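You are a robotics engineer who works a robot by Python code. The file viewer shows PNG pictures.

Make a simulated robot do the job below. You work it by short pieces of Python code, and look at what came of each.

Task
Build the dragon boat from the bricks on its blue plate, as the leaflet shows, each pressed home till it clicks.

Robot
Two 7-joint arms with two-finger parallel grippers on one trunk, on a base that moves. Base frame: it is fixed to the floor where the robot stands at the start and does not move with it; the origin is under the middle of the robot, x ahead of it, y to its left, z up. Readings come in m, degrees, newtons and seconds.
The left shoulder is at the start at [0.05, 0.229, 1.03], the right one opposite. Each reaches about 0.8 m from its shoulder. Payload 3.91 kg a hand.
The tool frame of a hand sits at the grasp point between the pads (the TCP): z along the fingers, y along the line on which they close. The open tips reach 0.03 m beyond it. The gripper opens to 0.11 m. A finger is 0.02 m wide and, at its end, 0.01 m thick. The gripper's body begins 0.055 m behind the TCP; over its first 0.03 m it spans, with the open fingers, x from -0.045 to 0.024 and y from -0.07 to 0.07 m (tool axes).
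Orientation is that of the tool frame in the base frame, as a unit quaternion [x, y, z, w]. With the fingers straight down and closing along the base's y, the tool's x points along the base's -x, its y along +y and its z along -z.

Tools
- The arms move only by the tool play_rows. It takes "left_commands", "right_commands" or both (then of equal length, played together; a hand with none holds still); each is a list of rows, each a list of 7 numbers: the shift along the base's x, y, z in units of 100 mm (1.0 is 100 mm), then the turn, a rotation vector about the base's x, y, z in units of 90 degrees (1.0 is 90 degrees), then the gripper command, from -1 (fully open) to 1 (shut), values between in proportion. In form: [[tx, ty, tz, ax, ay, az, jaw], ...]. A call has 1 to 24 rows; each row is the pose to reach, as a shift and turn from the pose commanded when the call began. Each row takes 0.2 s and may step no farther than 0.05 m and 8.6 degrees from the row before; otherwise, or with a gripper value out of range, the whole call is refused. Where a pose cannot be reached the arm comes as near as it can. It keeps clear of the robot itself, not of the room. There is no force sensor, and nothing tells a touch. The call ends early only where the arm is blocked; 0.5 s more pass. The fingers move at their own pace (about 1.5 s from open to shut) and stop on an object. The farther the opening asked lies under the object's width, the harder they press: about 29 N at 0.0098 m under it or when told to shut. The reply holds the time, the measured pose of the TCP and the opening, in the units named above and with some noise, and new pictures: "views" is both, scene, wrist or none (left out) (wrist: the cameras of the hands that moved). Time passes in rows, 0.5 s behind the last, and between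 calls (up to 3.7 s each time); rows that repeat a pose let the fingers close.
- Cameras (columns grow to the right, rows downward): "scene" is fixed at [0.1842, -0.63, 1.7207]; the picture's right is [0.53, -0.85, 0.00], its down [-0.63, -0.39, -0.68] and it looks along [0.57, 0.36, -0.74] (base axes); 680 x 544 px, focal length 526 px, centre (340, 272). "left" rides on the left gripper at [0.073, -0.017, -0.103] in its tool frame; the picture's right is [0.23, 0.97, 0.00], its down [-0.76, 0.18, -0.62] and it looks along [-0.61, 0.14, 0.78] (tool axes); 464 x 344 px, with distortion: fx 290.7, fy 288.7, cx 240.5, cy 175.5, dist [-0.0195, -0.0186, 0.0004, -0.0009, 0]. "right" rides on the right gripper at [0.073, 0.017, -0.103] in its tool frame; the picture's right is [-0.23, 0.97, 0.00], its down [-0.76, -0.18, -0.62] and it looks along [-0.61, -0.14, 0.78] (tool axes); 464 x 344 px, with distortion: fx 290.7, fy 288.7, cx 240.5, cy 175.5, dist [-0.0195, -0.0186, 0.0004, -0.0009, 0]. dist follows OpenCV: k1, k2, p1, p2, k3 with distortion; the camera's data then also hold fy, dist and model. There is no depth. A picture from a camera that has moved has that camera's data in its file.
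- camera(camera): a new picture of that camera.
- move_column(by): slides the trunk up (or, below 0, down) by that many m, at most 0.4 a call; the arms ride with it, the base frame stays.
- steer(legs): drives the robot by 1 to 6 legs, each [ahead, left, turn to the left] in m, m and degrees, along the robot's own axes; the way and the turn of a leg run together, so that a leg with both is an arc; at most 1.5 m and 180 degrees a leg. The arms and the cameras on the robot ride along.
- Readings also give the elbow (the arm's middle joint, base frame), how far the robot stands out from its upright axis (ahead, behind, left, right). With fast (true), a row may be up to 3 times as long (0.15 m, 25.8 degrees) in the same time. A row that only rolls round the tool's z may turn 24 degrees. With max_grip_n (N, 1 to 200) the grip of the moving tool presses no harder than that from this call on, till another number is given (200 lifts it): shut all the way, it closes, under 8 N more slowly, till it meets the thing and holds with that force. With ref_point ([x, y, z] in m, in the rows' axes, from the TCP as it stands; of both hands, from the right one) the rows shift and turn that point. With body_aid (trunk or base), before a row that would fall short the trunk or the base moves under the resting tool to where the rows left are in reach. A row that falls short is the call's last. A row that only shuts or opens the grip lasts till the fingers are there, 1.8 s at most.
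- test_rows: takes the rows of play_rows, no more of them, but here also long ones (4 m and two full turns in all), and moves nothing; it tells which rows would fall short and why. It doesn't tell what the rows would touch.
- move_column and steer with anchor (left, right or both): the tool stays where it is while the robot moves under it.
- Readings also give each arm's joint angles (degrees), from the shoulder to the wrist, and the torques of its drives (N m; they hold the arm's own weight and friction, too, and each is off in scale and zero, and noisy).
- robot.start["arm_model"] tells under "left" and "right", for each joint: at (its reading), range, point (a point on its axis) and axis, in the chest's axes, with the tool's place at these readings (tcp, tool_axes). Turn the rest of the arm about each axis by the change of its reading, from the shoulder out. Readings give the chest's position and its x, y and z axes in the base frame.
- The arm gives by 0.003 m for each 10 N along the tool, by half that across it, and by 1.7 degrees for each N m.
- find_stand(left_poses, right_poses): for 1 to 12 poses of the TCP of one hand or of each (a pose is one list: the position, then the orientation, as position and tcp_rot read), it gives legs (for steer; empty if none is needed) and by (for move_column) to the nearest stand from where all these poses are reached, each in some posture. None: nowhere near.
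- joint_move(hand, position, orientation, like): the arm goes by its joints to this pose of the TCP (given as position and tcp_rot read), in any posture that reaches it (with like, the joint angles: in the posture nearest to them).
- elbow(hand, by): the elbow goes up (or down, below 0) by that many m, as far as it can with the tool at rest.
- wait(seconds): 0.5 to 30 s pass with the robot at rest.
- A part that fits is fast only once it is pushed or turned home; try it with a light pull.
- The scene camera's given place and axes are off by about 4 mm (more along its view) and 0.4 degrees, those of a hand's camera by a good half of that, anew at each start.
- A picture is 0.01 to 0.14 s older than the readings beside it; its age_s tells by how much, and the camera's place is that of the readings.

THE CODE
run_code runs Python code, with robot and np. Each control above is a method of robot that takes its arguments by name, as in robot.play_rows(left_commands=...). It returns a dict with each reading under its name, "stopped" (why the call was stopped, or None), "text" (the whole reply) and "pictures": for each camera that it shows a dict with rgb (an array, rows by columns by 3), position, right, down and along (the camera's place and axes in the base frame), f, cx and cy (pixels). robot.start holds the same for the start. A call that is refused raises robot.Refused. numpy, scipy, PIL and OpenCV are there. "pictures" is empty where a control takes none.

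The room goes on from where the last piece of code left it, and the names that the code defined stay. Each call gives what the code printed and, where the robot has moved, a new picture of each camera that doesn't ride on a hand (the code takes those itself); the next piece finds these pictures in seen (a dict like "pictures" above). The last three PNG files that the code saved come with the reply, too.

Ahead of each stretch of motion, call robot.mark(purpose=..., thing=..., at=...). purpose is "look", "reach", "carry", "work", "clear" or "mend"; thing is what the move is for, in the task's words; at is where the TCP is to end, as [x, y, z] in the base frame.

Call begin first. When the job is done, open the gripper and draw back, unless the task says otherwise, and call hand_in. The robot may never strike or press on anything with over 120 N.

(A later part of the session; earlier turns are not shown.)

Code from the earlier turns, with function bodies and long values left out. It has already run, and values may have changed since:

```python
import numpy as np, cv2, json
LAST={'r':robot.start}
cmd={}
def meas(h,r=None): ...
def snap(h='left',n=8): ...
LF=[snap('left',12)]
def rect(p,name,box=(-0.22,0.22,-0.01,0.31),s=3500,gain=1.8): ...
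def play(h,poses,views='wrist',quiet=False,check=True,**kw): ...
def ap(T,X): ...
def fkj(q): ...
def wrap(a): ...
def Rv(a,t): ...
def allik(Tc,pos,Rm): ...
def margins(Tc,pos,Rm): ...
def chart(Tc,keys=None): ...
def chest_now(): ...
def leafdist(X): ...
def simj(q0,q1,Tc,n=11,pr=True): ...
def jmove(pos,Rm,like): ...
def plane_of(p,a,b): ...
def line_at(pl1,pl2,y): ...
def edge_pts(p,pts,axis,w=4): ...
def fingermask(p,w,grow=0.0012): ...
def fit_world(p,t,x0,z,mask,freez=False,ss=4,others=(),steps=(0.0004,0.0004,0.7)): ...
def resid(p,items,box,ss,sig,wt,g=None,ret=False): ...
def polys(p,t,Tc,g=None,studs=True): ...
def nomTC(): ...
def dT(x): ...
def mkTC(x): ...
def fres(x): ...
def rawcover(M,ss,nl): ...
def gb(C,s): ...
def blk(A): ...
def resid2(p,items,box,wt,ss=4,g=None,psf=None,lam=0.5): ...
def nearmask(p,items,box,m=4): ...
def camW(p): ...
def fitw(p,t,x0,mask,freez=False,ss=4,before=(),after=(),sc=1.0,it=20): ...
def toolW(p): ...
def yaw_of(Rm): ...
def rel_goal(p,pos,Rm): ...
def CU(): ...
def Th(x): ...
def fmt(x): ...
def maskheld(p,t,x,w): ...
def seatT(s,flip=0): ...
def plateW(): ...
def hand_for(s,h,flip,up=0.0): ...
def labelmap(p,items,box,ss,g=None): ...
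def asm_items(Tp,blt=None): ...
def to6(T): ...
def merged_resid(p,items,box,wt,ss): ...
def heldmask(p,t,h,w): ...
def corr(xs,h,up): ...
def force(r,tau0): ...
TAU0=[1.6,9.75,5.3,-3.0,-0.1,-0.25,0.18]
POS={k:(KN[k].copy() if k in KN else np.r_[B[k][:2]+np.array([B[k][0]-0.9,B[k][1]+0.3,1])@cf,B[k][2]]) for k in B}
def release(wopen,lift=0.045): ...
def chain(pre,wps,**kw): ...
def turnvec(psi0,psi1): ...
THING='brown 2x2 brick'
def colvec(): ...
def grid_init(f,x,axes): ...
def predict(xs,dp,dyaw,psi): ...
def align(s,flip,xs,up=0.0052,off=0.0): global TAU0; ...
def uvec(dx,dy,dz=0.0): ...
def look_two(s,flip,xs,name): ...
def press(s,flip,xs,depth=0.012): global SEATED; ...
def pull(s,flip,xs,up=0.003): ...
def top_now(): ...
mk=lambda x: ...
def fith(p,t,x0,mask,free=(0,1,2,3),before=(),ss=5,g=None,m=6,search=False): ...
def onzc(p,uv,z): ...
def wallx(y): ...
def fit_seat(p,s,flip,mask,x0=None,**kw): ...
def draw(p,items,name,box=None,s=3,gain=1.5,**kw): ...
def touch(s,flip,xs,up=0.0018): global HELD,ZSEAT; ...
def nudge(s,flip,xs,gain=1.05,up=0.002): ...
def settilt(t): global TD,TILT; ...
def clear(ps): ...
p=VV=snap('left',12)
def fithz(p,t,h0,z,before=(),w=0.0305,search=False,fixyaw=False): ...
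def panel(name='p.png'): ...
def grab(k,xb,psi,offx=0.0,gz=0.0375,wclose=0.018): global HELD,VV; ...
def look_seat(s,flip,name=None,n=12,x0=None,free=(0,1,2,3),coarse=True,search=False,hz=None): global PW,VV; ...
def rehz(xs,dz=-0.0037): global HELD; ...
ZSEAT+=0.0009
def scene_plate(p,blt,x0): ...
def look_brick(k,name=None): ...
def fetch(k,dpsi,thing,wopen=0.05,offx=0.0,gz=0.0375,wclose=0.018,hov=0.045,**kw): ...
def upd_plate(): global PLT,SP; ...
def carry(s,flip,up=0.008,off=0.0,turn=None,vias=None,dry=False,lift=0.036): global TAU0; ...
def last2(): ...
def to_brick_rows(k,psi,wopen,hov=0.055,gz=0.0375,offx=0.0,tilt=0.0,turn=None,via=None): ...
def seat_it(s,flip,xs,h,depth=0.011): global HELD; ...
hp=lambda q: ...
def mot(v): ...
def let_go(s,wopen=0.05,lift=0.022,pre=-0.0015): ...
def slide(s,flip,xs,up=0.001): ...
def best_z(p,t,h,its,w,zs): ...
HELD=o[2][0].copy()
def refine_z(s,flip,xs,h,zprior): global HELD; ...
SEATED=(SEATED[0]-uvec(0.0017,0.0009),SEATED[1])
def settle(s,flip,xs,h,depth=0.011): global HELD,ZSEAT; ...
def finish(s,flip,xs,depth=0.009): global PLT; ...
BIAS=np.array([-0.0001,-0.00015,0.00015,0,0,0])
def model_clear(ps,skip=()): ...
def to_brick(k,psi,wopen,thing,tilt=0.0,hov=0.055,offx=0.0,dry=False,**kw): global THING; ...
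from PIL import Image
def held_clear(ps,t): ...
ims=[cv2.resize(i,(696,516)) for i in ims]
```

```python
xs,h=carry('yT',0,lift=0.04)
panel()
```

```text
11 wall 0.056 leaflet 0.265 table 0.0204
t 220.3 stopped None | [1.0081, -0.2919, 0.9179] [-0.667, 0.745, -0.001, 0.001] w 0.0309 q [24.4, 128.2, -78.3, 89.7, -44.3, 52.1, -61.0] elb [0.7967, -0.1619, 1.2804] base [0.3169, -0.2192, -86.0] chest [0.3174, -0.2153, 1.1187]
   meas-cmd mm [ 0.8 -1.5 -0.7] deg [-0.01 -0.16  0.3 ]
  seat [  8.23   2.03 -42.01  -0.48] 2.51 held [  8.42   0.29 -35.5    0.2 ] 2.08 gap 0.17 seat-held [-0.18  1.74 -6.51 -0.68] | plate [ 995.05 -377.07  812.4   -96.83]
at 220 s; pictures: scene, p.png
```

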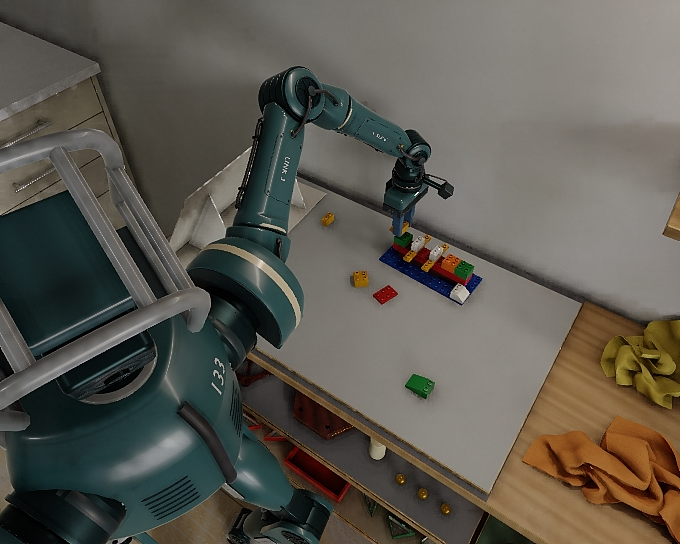

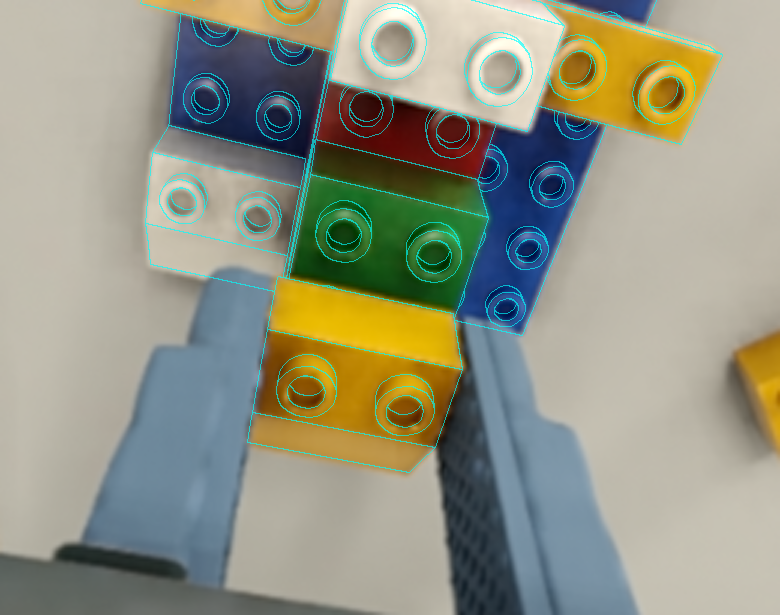

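```python
xs,h,ok=seat_it('yT',0,xs,h,0.007)
last2()
```

```text
touch: F [-0.3 -0.6  0.6]
  seat [  7.66  -0.11 -37.66   0.42] 2.46 held [  8.42   0.39 -35.5    0.26] 2.09 gap 0.24 seat-held [-0.77 -0.5  -2.16  0.16] | plate [ 995.6  -377.29  811.78  -96.76]
slide [-1.11 -0.58] F [-1.3 -1.1  0.7]
  seat [  7.65  -0.13 -37.35   0.38] 2.39 held [  8.43   0.29 -35.5    0.11] 2.12 gap 0.21 seat-held [-0.78 -0.42 -1.85  0.27] | plate [ 995.39 -379.3   811.26  -96.76]
slide [-1.15 -0.45] F [-3.3  1.1  0.4]
  seat [  7.67  -0.1  -37.4    0.26] 2.56 held [  8.43   0.31 -35.5    0.15] 2.08 gap 0.24 seat-held [-0.76 -0.41 -1.9   0.11] | plate [ 994.37 -379.5   814.65  -96.91]
slide [-1.12 -0.45] F [-0.9  0.6  0.2]
  seat [  7.66  -0.14 -37.33   0.03] 2.43 held [  8.44   0.36 -35.5    0.14] 2.09 gap 0.22 seat-held [-0.79 -0.5  -1.83 -0.11] | plate [ 996.73 -381.55  812.27  -97.19]
slide [-1.13 -0.58] F [-1.8  0.2  0.6]
  seat [  7.7   -0.17 -37.47  -0.01] 2.42 held [  8.4    0.19 -35.5   -0.06] 2.08 gap 0.18 seat-held [-0.7  -0.37 -1.97  0.05] | plate [ 995.38 -383.08  812.44  -97.32]
pressed: F [ 0.1 -2.2  8. ] meas-cmd [-0.1  0.5  4.6]
  seat [  7.71  -0.06 -34.36  -0.04] 2.34 held [  8.48   0.23 -35.5    0.13] 2.08 gap 0.20 seat-held [-0.77 -0.29  1.14 -0.17] | plate [ 995.67 -382.91  813.11  -97.12]
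HOME went down mm 3.11 gap by sight line mm 0.11
at 224 s; pictures: scene, p.png
```

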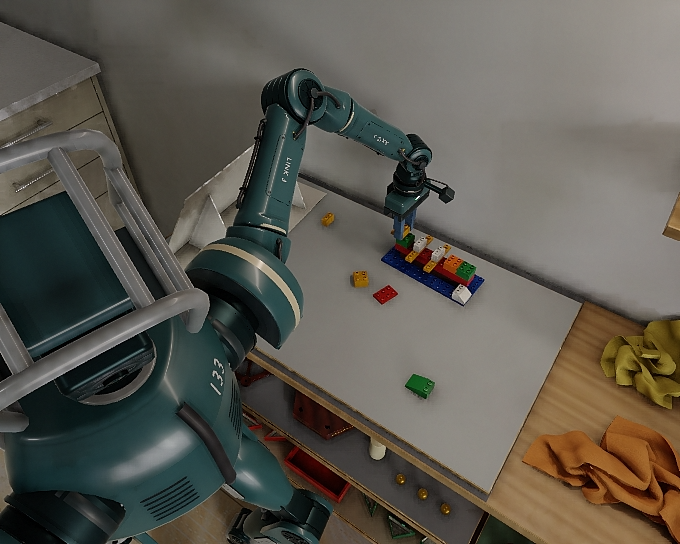

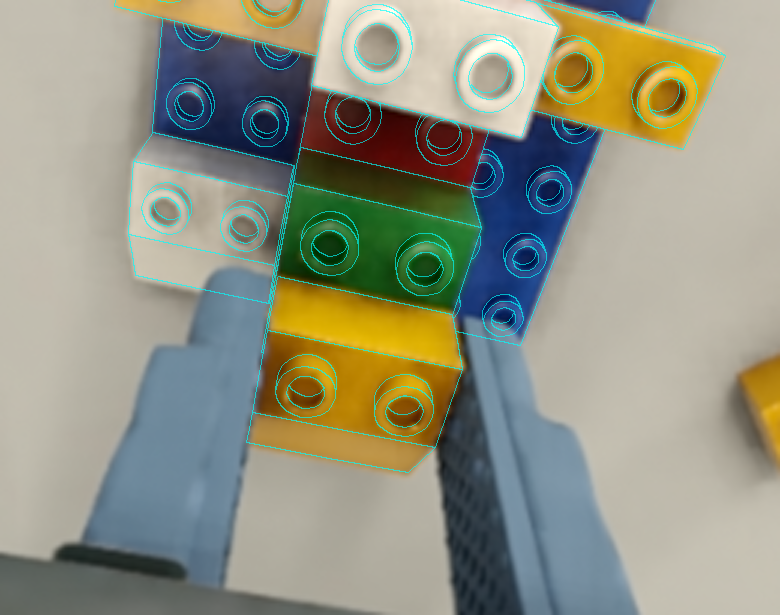

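```python
gp,gy=SEATED;z0=xs[2]
robot.mark(purpose='work',thing=THING,at=gp.tolist())
r=play('left',[(gp+[0,0,-0.0098],cmd['left'][1],cmd['left'][2])],quiet=True)
print('F',force(r,TAU0),np.round((meas('left')[0]-cmd['left'][0])*1e3,1))
xs,h=look_seat('yT',0,x0=xs,n=24);print('further',(xs[2]-z0)*1e3)
im=Image.fromarray(np.uint8(np.clip(VV['rgb']*1.3,0,255)))
im.crop((170,55,320,165)).resize((1200,880),Image.BICUBIC).save('l.png')
sc=snap('scene',16);Image.fromarray(np.uint8(np.clip(sc['rgb']*1.5,0,255))).crop((365,200,505,315)).resize((1260,1035),Image.BICUBIC).save('s.png')
```

```text
F [-2.6 -3.2 13.4] [-0.1  0.5  7.4]
  seat [  7.71  -0.06 -34.36  -0.04] 2.35 held [  8.49   0.32 -35.5    0.11] 2.09 gap 0.27 seat-held [-0.78 -0.39  1.14 -0.15] | plate [ 995.75 -382.99  813.11  -97.11]
further 0.0
at 225 s; pictures: scene, l.png, s.png
```

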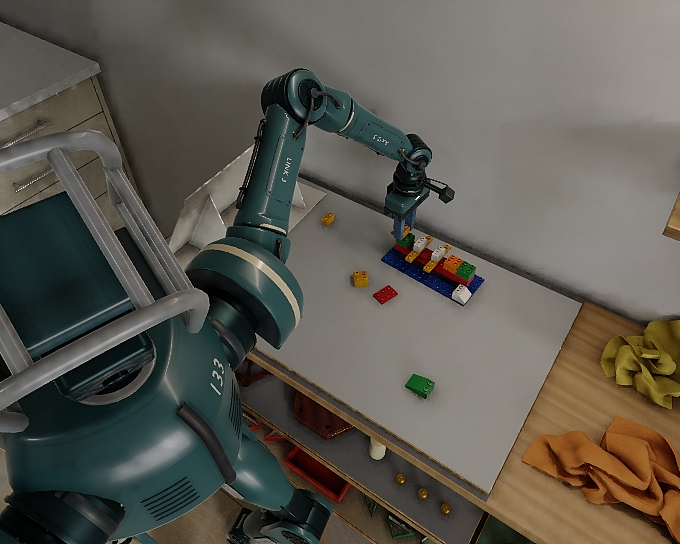

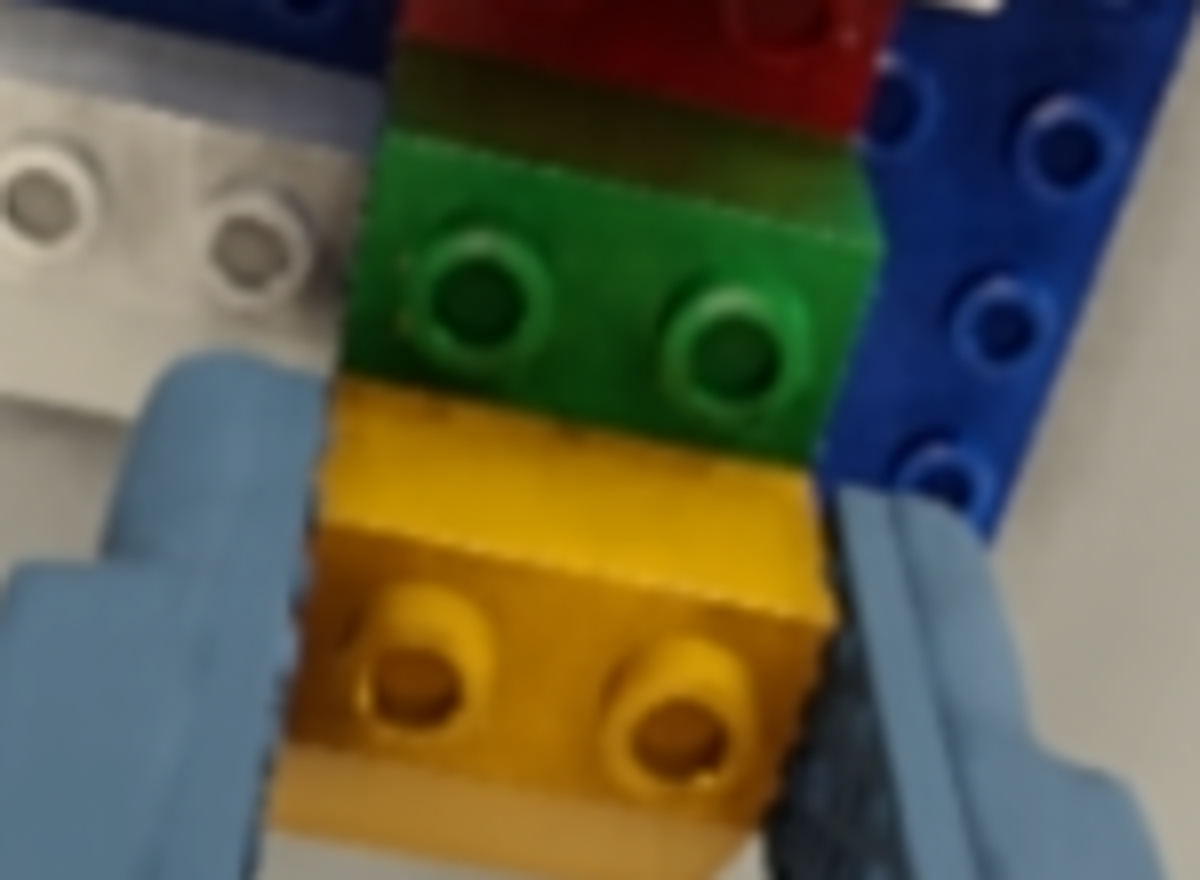

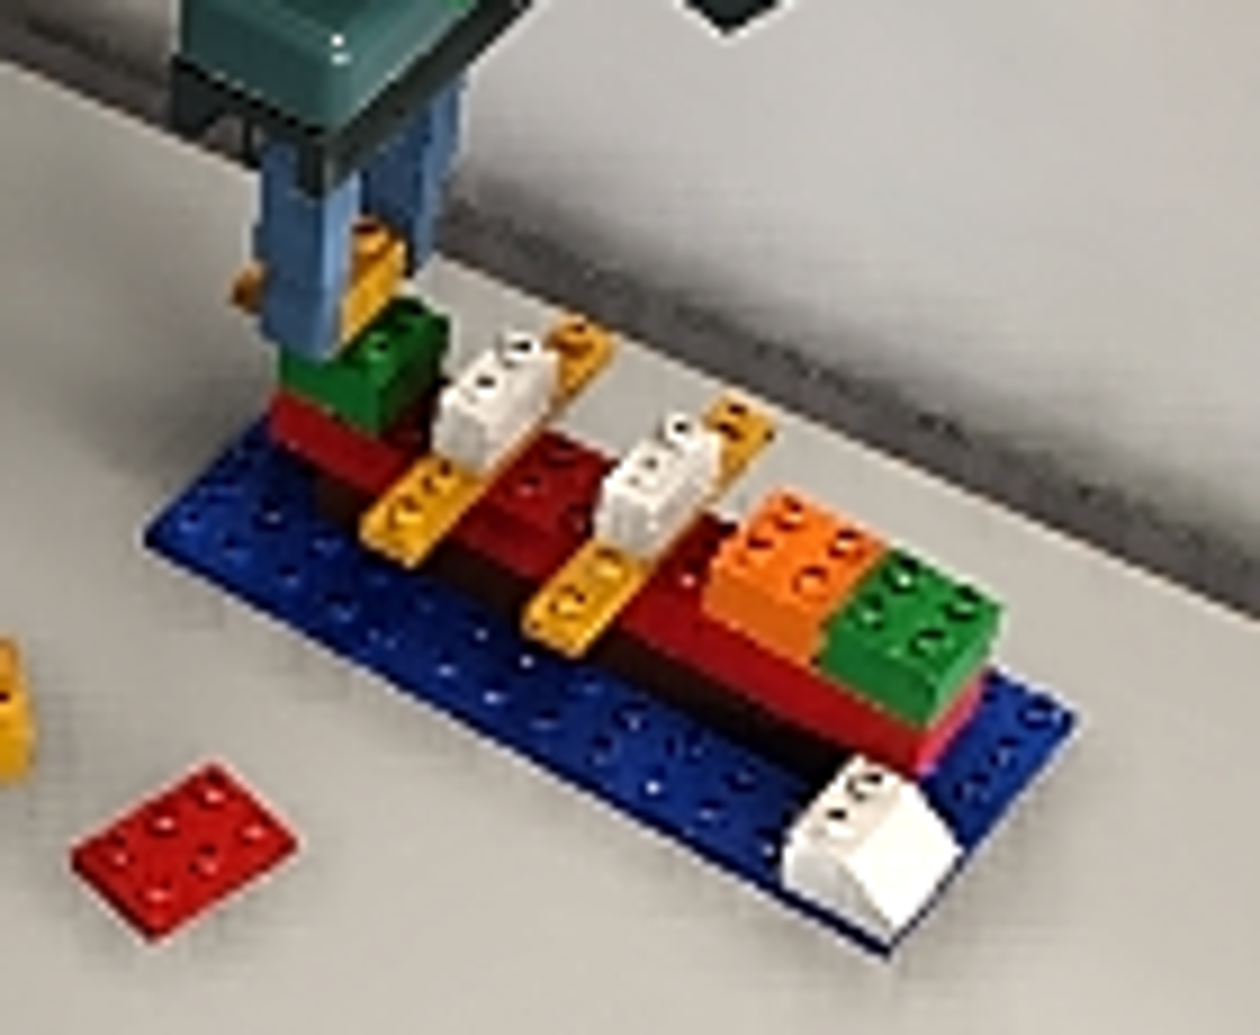

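```python
def along_sight(h,z):
    o=np.linalg.inv(CU())[:3,3];v=h[:3]+[0,0,0.01]-o;g=np.array(h,float);g[:3]+=v/v[2]*(z-h[2]);return g
def settle(s,flip,xs,h,depth=0.011):
    global HELD,ZSEAT
    for i in range(4):
        if np.abs((h-HELD)[:3]).max()>0.001: print('CHECK: held moved');return xs,h,False
        HELD[:2]=h[:2];F=force(LAST['r'],TAU0)[2];dz=xs[2]-HELD[2]
        if dz>-0.0036:
            g=along_sight(HELD,xs[2]+0.0032);d=xs-BIAS-g
            if np.hypot(d[0],d[1])<0.00056 and abs(g[2]-HELD[2])<0.0016:
                ZSEAT-=g[2]-HELD[2];HELD=g;print('   caught: held',fmt(HELD)[:3]);break
        if dz<-0.0041 and F>2.0:
            ZSEAT+=min(-dz-0.004,0.0015);rehz(xs,-0.004);print('   rests higher: held',fmt(HELD)[:3])
        d=xs-BIAS-HELD;n=np.hypot(d[0],d[1]);dz=xs[2]-HELD[2]
        if n>0.0035: print('CHECK');return xs,h,False
        if n<0.00056 or (n<0.0009 and dz>-0.0029): break
        if i==2: print('NOT ALIGNED');return xs,h,False
        xs,h=(slide if n<0.0015 else nudge)(s,flip,xs)
    return finish(s,flip,xs,depth)
let_go('yT',0.052,lift=0.024)
h=fetch('y22',0,'yellow 2x2 brick',wopen=0.052,gz=0.036)
ps=carry('yH',180,dry=True,lift=0.045)
print(model_clear(ps),np.array(held_clear(ps,'22')))
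panel()
```

```text
7 wall 0.063 leaflet 0.228 table 0.0060 model 0.0125
t 228.1 stopped None | [0.8796, -0.2567, 0.8918] [-0.325, 0.946, -0.001, 0.0] w 0.0524 q [33.2, 140.9, -88.7, 121.5, -63.2, 38.8, -88.1] elb [0.7514, -0.1071, 1.3088] base [0.3169, -0.2192, -86.0] chest [0.3166, -0.2152, 1.1191]
   meas-cmd mm [ 0.   0.7 -0.4] deg [-0.11 -0.04  0.01]
y22 [ 877.11 -258.48  811.2    37.76] 1.74 was [ 0.8796 -0.2574 37.9058] cam-cmd [-1.1 -0.1 -1.5]
plate [  0.9964  -0.3821 -96.8448   0.8125] 8.2 used
wall 0.172 leaflet 0.233 table 0.0065
w 0.0307 held [  0.39  -0.02 -36.     0.09] 2.11 gap 0.32 world z 810.9
11 wall 0.068 leaflet 0.234 table 0.0201
every row is in reach
model 0.0095 [87.1 82.3 58.5 29.7 23.9 29.3 25.3 24.4 25.9 10.8  3.5]
at 230 s; pictures: scene, p.png
```

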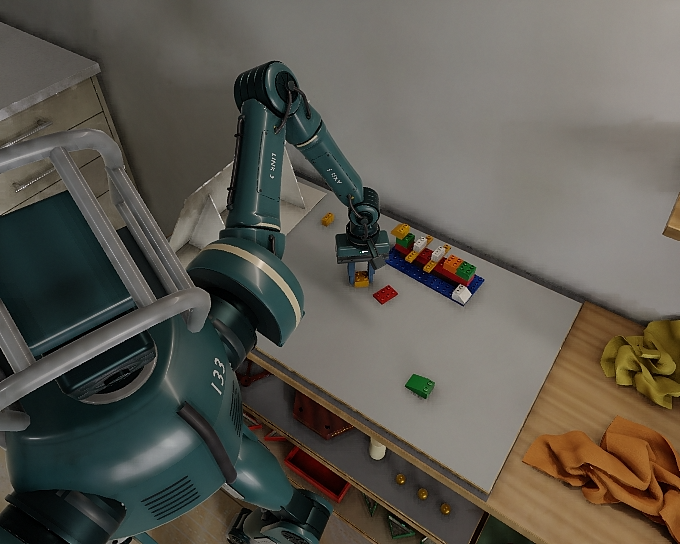

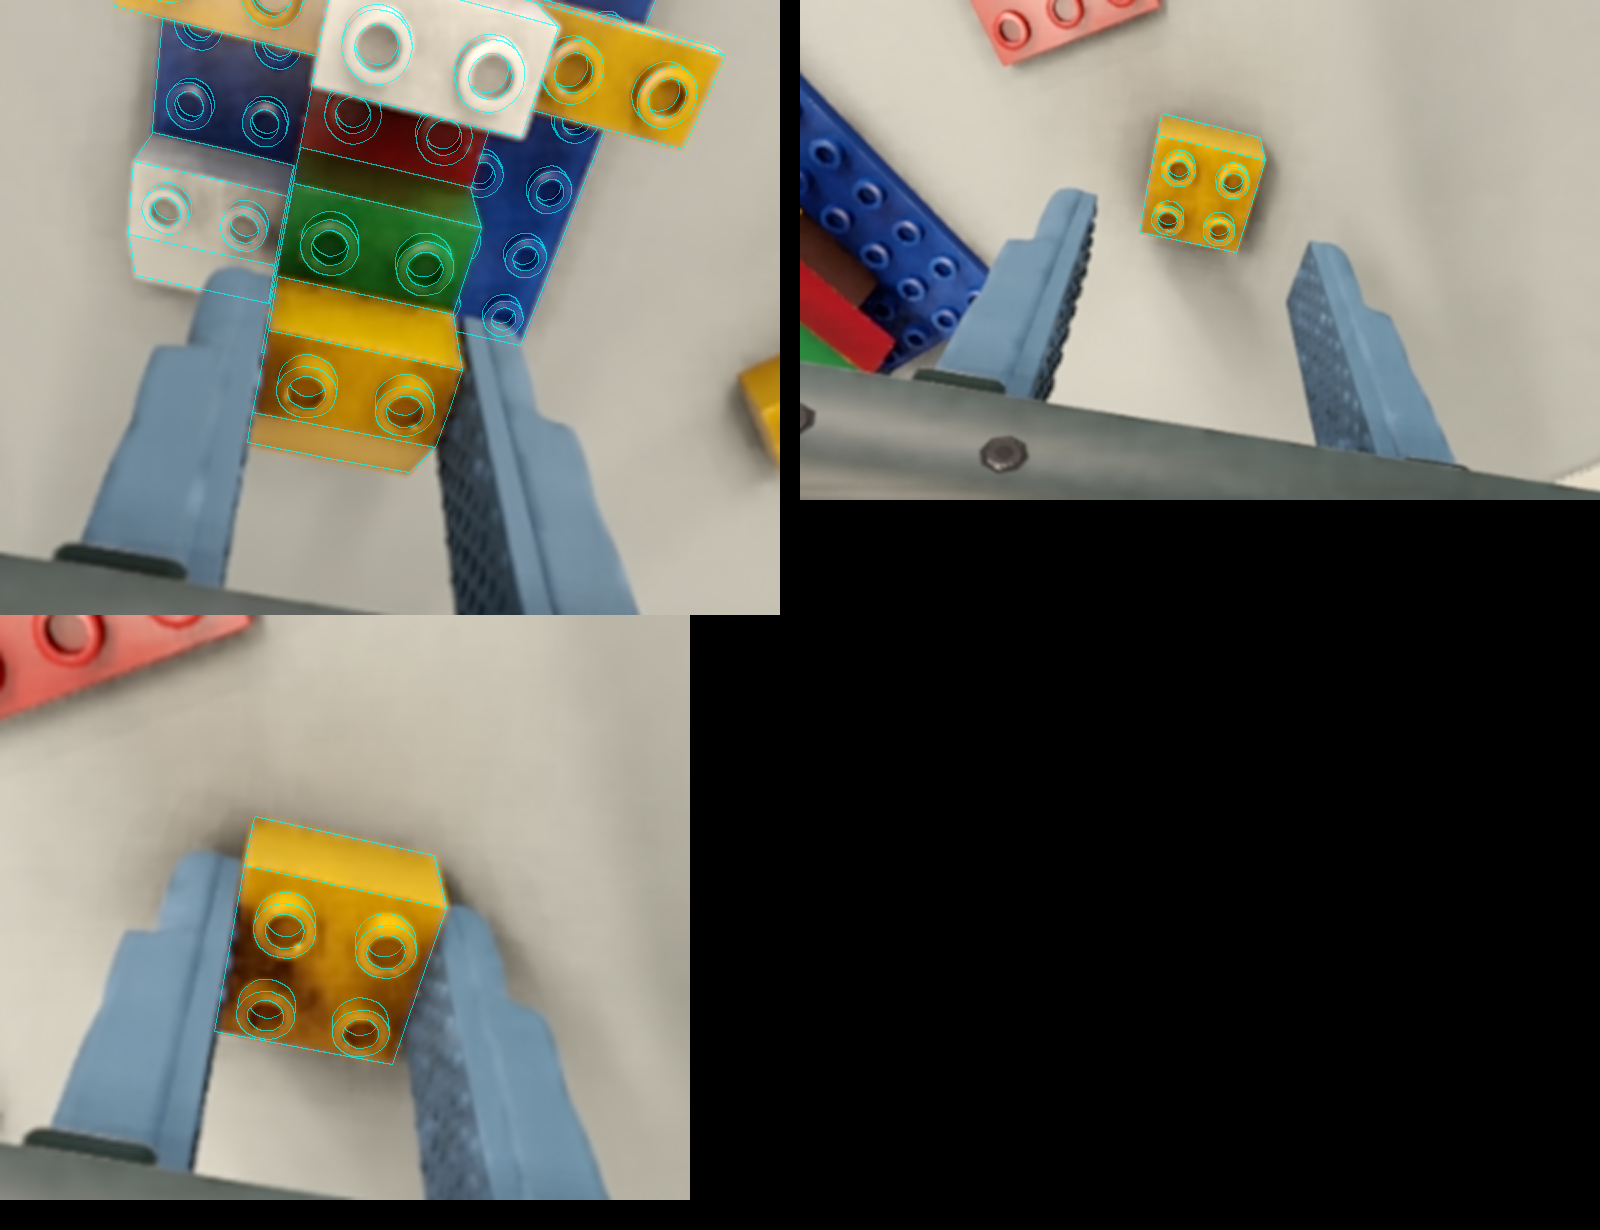

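```python
xs,h=carry('yH',180,lift=0.045)
h=refine_z('yH',180,xs,h,HELD[2]+0.0003)
panel()
```

```text
11 wall 0.068 leaflet 0.234 table 0.0201
t 232.4 stopped None | [0.9853, -0.4623, 0.9205] [-0.662, 0.749, 0.002, -0.001] w 0.0307 q [-0.8, 117.0, -38.6, 82.1, -52.3, 60.3, -39.1] elb [0.8324, -0.244, 1.2474] base [0.3169, -0.2192, -86.0] chest [0.3167, -0.2153, 1.1191]
   meas-cmd mm [-0.9 -0.   1.4] deg [0.1  0.24 0.01]
  seat [  0.87  -1.78 -43.21   0.22] 1.99 held [  0.41   0.03 -36.    -0.02] 2.13 gap 0.13 seat-held [ 0.46 -1.81 -7.21  0.24] | plate [ 995.41 -382.44  812.21  -96.93]
  z scan [2.442 2.191 2.123 2.13  2.206] gaps [np.float64(-0.06), np.float64(0.08), np.float64(0.16), np.float64(0.3), np.float64(0.4)] -> held [  0.11  -0.04 -35.44  -0.01]
at 232 s; pictures: scene, p.png
```

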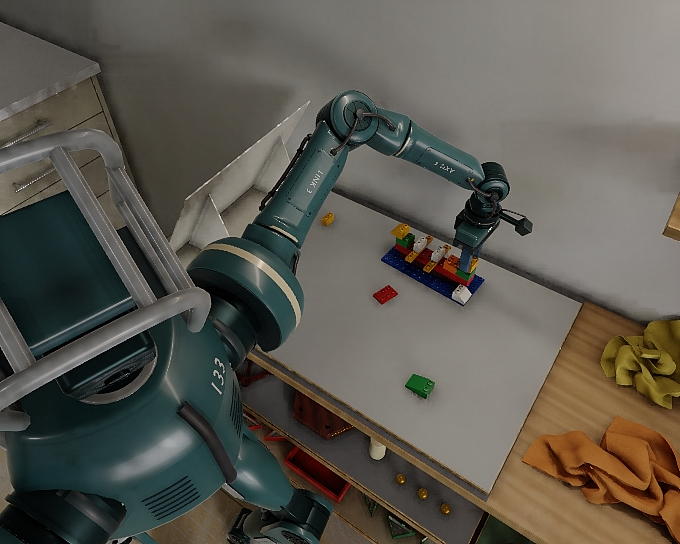

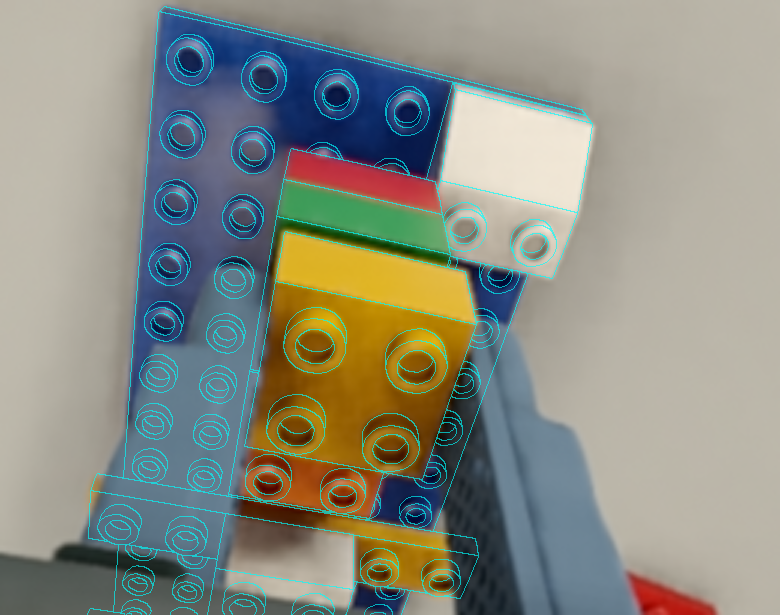

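```python
xs,h,ok=seat_it('yH',180,xs,h,0.010)
last2()
```

```text
touch: F [-0.4  0.7  2.7]
  seat [  0.05   0.71 -39.35  -0.24] 2.16 held [  0.13   0.01 -35.44   0.14] 2.03 gap 0.21 seat-held [-0.08  0.7  -3.91 -0.37] | plate [ 997.18 -383.45  813.65  -96.88]
slide [0.03 1.35] F [ 3.1 -1.4  3. ]
  seat [  0.02   0.54 -39.26  -0.32] 2.07 held [  0.13   0.   -35.44   0.16] 2.01 gap 0.22 seat-held [-0.11  0.53 -3.82 -0.48] | plate [ 997.35 -382.44  812.67  -97.04]
slide [-0.02  1.18] F [ 4.4 -3.5  1.6]
  seat [  0.49   0.06 -38.32  -0.43] 2.16 held [  0.09  -0.02 -35.44  -0.14] 2.0 gap 0.27 seat-held [ 0.4   0.07 -2.87 -0.29] | plate [ 996.39 -382.22  812.65  -97.26]
pressed: F [ 0.7 -0.3 14.3] meas-cmd [ 0.5 -0.5 11.5]
  seat [  0.48   0.06 -35.37  -0.33] 2.09 held [  0.12   0.01 -35.44  -0.  ] 2.0 gap 0.32 seat-held [ 0.35  0.05  0.07 -0.32] | plate [ 996.72 -382.1   812.56  -97.04]
HOME went down mm 2.95 gap by sight line mm -0.71
at 236 s; pictures: scene, p.png
```

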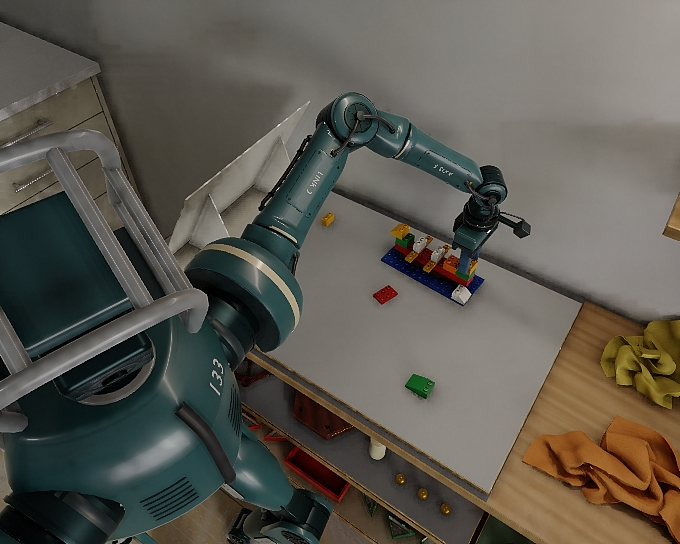

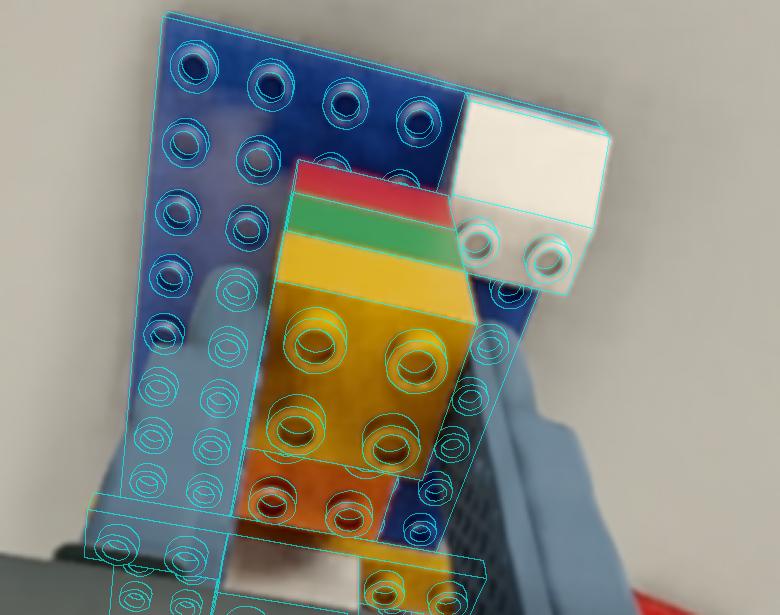

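```python
p=snap('left',24);Image.fromarray(np.uint8(np.clip(p['rgb']*1.3,0,255))).crop((170,45,320,155)).resize((1050,770),Image.BICUBIC).save('l.png')
let_go('yH',0.052,lift=0.024)
to_brick('r23p',POS['r23p'][2],0.052,'red 2x3 plate',hov=0.05,offx=0.008,gz=0.0315,dry=True)
```

```text
11 wall 0.075 leaflet 0.299 table 0.0015 model 0.0125
every row is in reach
at 237 s; pictures: scene, l.png
```

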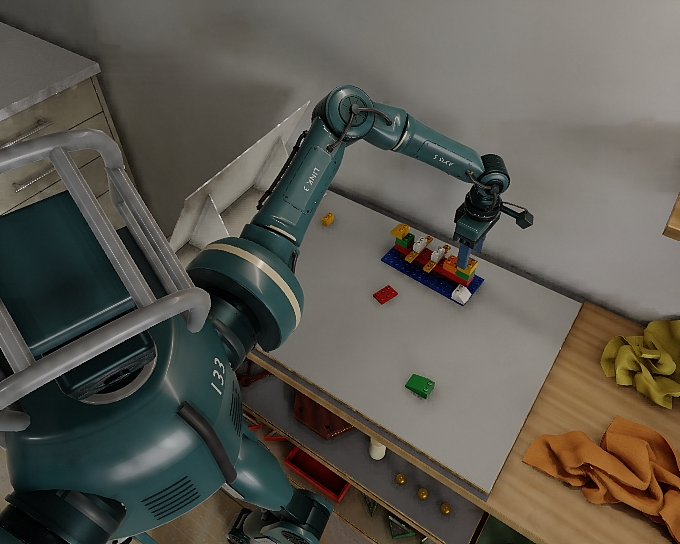

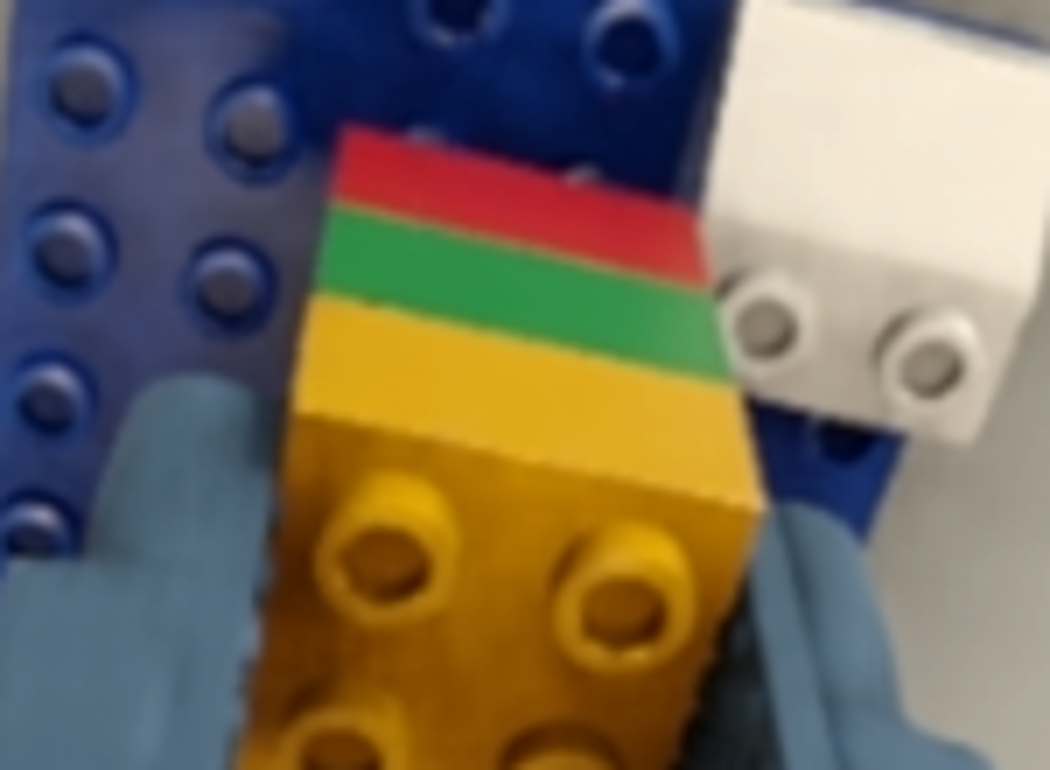

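```python
h=fetch('r23p',0,'red 2x3 plate',wopen=0.052,offx=0.008,gz=0.0315,hov=0.05)
ps=carry('jaw',180,dry=True,lift=0.055)
print(model_clear(ps),np.array(held_clear(ps,'23')))
panel()
```

```text
11 wall 0.075 leaflet 0.299 table 0.0015 model 0.0125
t 239.6 stopped None | [0.8664, -0.3222, 0.8914] [0.984, -0.179, 0.0, 0.002] w 0.0523 q [0.6, 141.3, -70.1, 122.5, -32.6, 24.1, 21.3] elb [0.7566, -0.2381, 1.3507] base [0.3169, -0.2192, -86.0] chest [0.3168, -0.216, 1.1184]
   meas-cmd mm [ 0.   0.9 -1.3] deg [-0.23  0.04  0.05]
r23p [ 874.19 -323.09  811.2   159.15] 2.05 was [  0.8739  -0.3259 159.3281] cam-cmd [ 0.8  1.8 -1.5]
plate [  0.996   -0.3818 -96.9223   0.8125] 10.1 NOT used
wall 0.145 leaflet 0.302 table 0.0020
w 0.0309 held [ -8.96  -0.07 -31.5    0.01] 2.16 gap 0.39 world z 809.7
14 wall 0.067 leaflet 0.300 table 0.0160
every row is in reach
model 0.0050 [58.5 53.1 45.2 33.9 31.7 32.5 42.2 45.5 29.  25.5 25.5 23.2 11.   3.5]
at 241 s; pictures: scene, p.png
```

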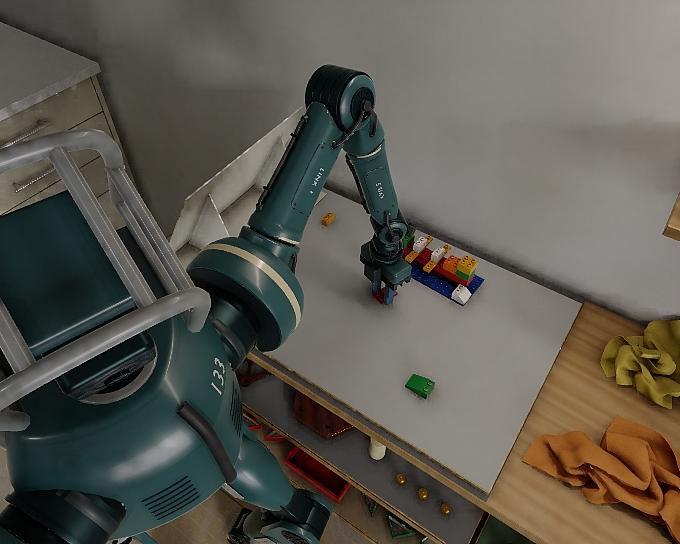

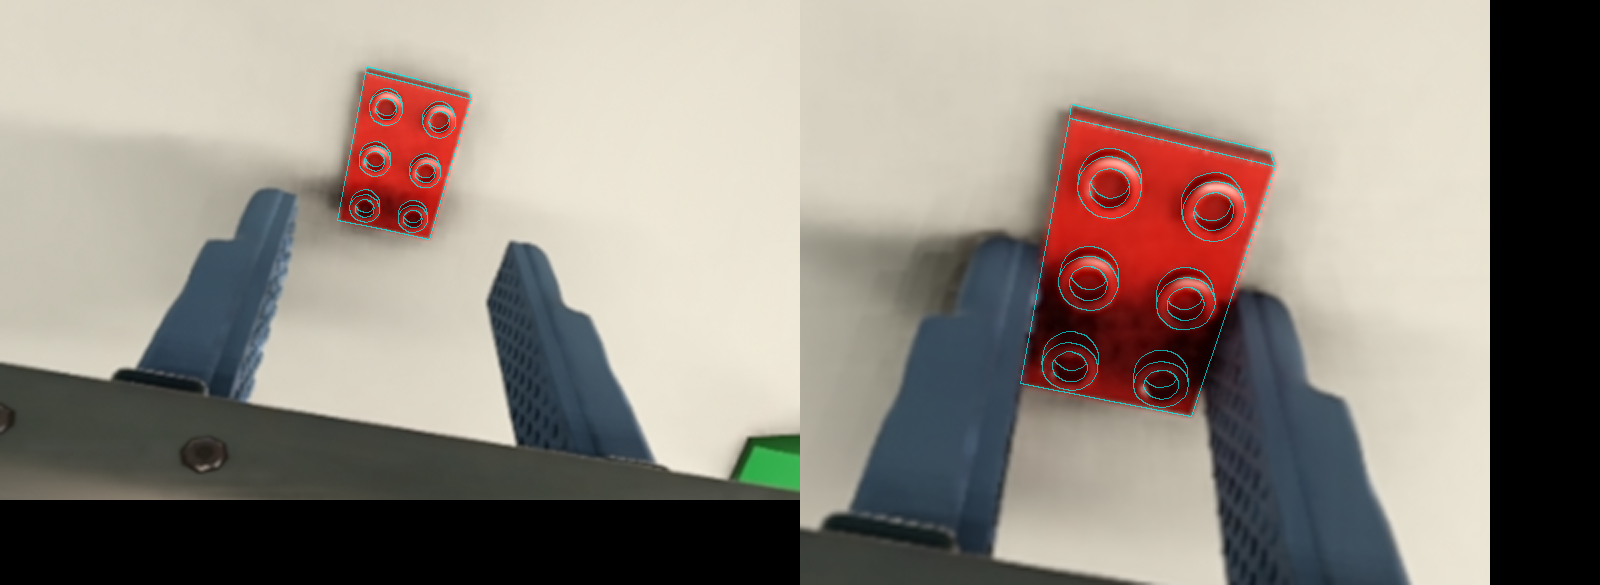

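```python
HELD=along_sight(HELD,-0.0307)
xs,h=carry('jaw',180,lift=0.05)
h=refine_z('jaw',180,xs,h,HELD[2])
panel()
```

```text
13 wall 0.067 leaflet 0.300 table 0.0170
t 244.2 stopped None | [0.9863, -0.4596, 0.932] [-0.664, 0.748, -0.002, 0.001] w 0.0309 q [1.9, 118.1, -39.7, 82.6, -52.7, 61.7, -38.9] elb [0.8247, -0.24, 1.2522] base [0.3169, -0.2192, -86.0] chest [0.3169, -0.2159, 1.1184]
   meas-cmd mm [-0.6  0.5 -1. ] deg [-0.1  -0.24  0.24]
  seat [ -9.47  -0.3  -37.18   0.07] 2.2 held [ -9.18  -0.14 -30.7    0.15] 2.02 gap 0.38 seat-held [-0.29 -0.16 -6.48 -0.08] | plate [ 996.87 -383.02  812.56  -96.85]
  z scan [1.932 1.911 2.02  2.032 2.148] gaps [np.float64(0.24), np.float64(0.31), np.float64(0.32), np.float64(0.46), np.float64(0.64)] -> held [ -8.8    0.1  -31.7    0.27]
at 244 s; pictures: scene, p.png
```

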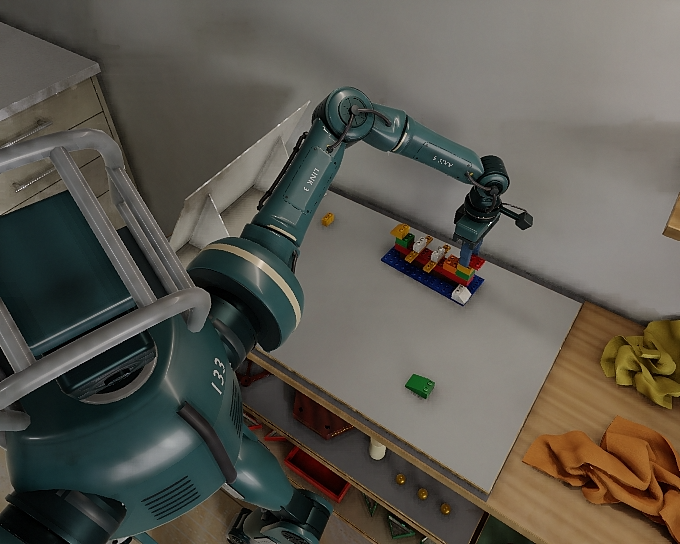

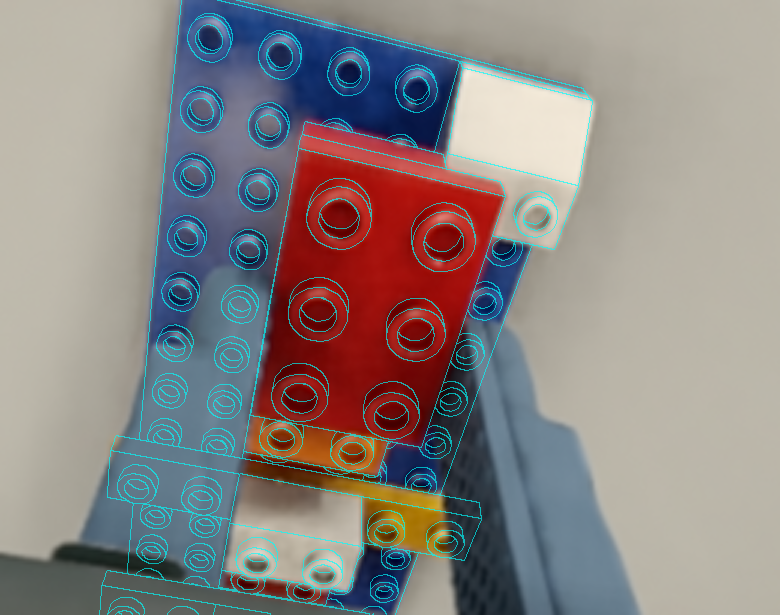

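```python
HELD=along_sight(HELD,-0.0312)
p=snap('left',24);w=LAST['r']['left_grip_width'];m=heldmask(p,'23',HELD,w)
for fr in [(0,1,2,3),(0,1,2,3,4,5)]:
    x,e=fit_seat(p,'jaw',180,m,xs,free=fr,coarse=False);print(fr,fmt(x),e)
print(fmt(HELD))
```

```text
(0, 1, 2, 3) [ -9.47  -0.3  -37.18   0.07   0.17   0.  ] 2.232099104718407
(0, 1, 2, 3, 4, 5) [ -9.47  -0.3  -37.18   0.07   0.17   0.  ] 2.232099104718407
[ -9.05   0.03 -31.2    0.27   0.     0.  ]
at 244 s; pictures: none, as the robot has not moved
```

```python
BIAS[:3]=[0.00015,0.0,0.0001]
xs,h,ok=seat_it('jaw',180,xs,HELD.copy(),0.010)
last2()
```

```text
touch: F [-2.6  1.2  3.8]
  seat [ -8.77   0.27 -34.73   0.03] 2.16 held [ -8.98   0.03 -31.2    0.52] 1.86 gap 0.35 seat-held [ 0.22  0.24 -3.53 -0.5 ] | plate [ 995.38 -381.65  813.34  -96.81]
   caught: held [ -8.82   0.07 -31.53]
pressed: F [-3.   1.  20.2] meas-cmd [-0.3  0.7 13.1]
  seat [ -8.44   0.64 -34.52  -0.24] 2.16 held [ -8.66   0.04 -31.53   0.14] 1.91 gap 0.28 seat-held [ 0.22  0.61 -2.99 -0.39] | plate [ 997.07 -382.48  811.61  -96.99]
NOT HOME went down mm 0.21 gap by sight line mm 2.55
at 246 s; pictures: scene, p.png
```

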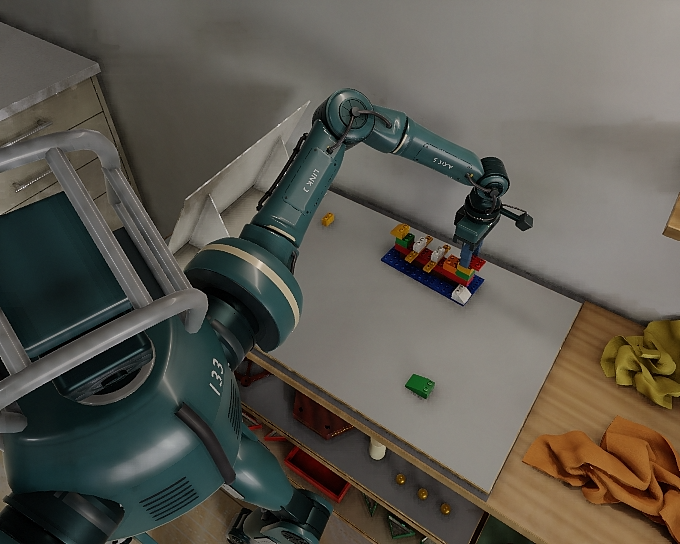

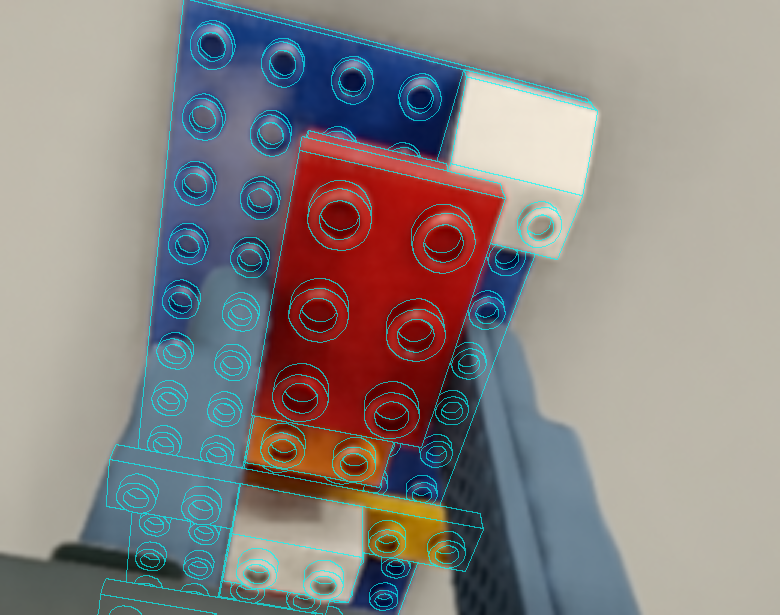

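```python
p=snap('left',32);w=LAST['r']['left_grip_width']
xr=to6(np.linalg.inv(CU())@np.linalg.inv(camW(p))@plateW()@seatT('jaw',180));print('by readings',fmt(xr),'used',fmt(xs))
m=heldmask(p,'23',HELD,w)
for tx in (-0.6,-0.3,0,0.3,0.6):
    x0=xs.copy();x0[4]+=tx
    # keep the base plate where it is
    c=np.array([0,0,-0.06]);x0[:3]+=ap(Th(xs),c[None])[0]-ap(Th(x0),c[None])[0]
    x,e=fit_seat(p,'jaw',180,m,x0,free=(0,1,2,3),coarse=False,ss=4);print('t4',fmt(x),round(e,3))
for ty in (-0.6,-0.3,0.3,0.6):
    x0=xs.copy();x0[5]+=ty
    c=np.array([0,0,-0.06]);x0[:3]+=ap(Th(xs),c[None])[0]-ap(Th(x0),c[None])[0]
    x,e=fit_seat(p,'jaw',180,m,x0,free=(0,1,2,3),coarse=False,ss=4);print('t5',fmt(x),round(e,3))
sc=snap('scene',16);Image.fromarray(np.uint8(np.clip(sc['rgb']*1.5,0,255))).crop((430,230,505,310)).resize((900,960),Image.BICUBIC).save('s.png')
```

```text
by readings [ -8.41   0.23 -33.59  -0.24   0.46   0.03] used [ -8.44   0.64 -34.52  -0.24   0.17   0.  ]
t4 [ -8.46   1.35 -34.45  -0.44  -0.43   0.  ] 2.18
t4 [ -8.45   0.99 -34.41  -0.31  -0.13   0.  ] 2.162
t4 [ -8.55   0.58 -34.33  -0.14   0.17   0.  ] 2.151
t4 [ -8.54   0.28 -34.39  -0.06   0.47   0.  ] 2.176
t4 [ -8.68  -0.15 -34.09   0.18   0.77   0.  ] 2.305
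t5 [ -9.33   0.54 -34.41  -0.17   0.17  -0.6 ] 2.232
t5 [ -8.92   0.58 -34.34  -0.16   0.17  -0.3 ] 2.193
t5 [ -8.29   0.57 -34.07  -0.07   0.17   0.3 ] 2.15
t5 [ -7.87   0.58 -34.12  -0.03   0.17   0.6 ] 2.168
at 246 s; pictures: s.png
```

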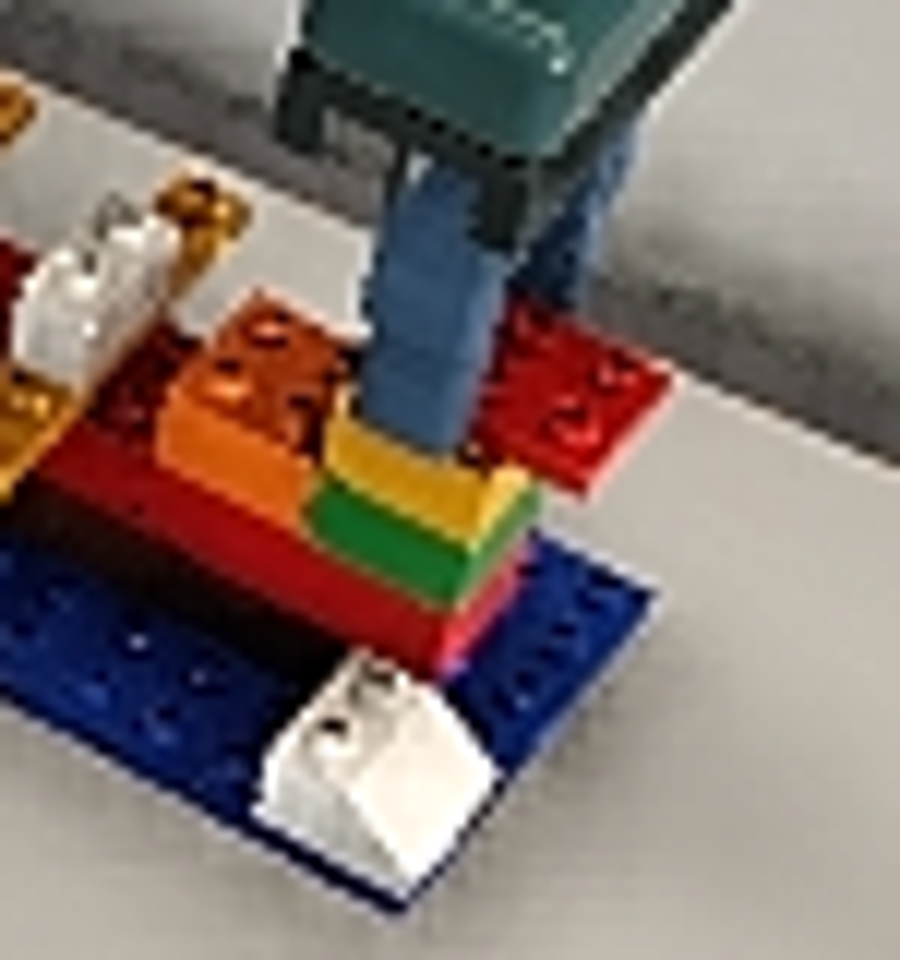

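```python
g=along_sight(h,-0.0305);ZSEAT-=g[2]-HELD[2];HELD=g.copy();HELD[3]=0.15;print(fmt(HELD))
xs[0]=-0.00845;xs[1]=0.00047;xs[4]=0.28;xs[5]=0.05
robot.mark(purpose='mend',thing=THING,at=SEATED[0].tolist())
xs,h=slide('jaw',180,xs)
last2()
```

```text
[ -9.18  -0.09 -30.5    0.15   0.     0.  ]
slide [0.94 0.9 ] F [-1.8 -1.9  2.4]
  seat [ -8.6    0.26 -34.2   -0.02] 2.16 held [ -9.11  -0.11 -30.5    0.13] 1.85 gap 0.38 seat-held [ 0.51  0.37 -3.7  -0.15] | plate [ 996.76 -382.6   811.81  -96.84]
at 246 s; pictures: scene, p.png
```

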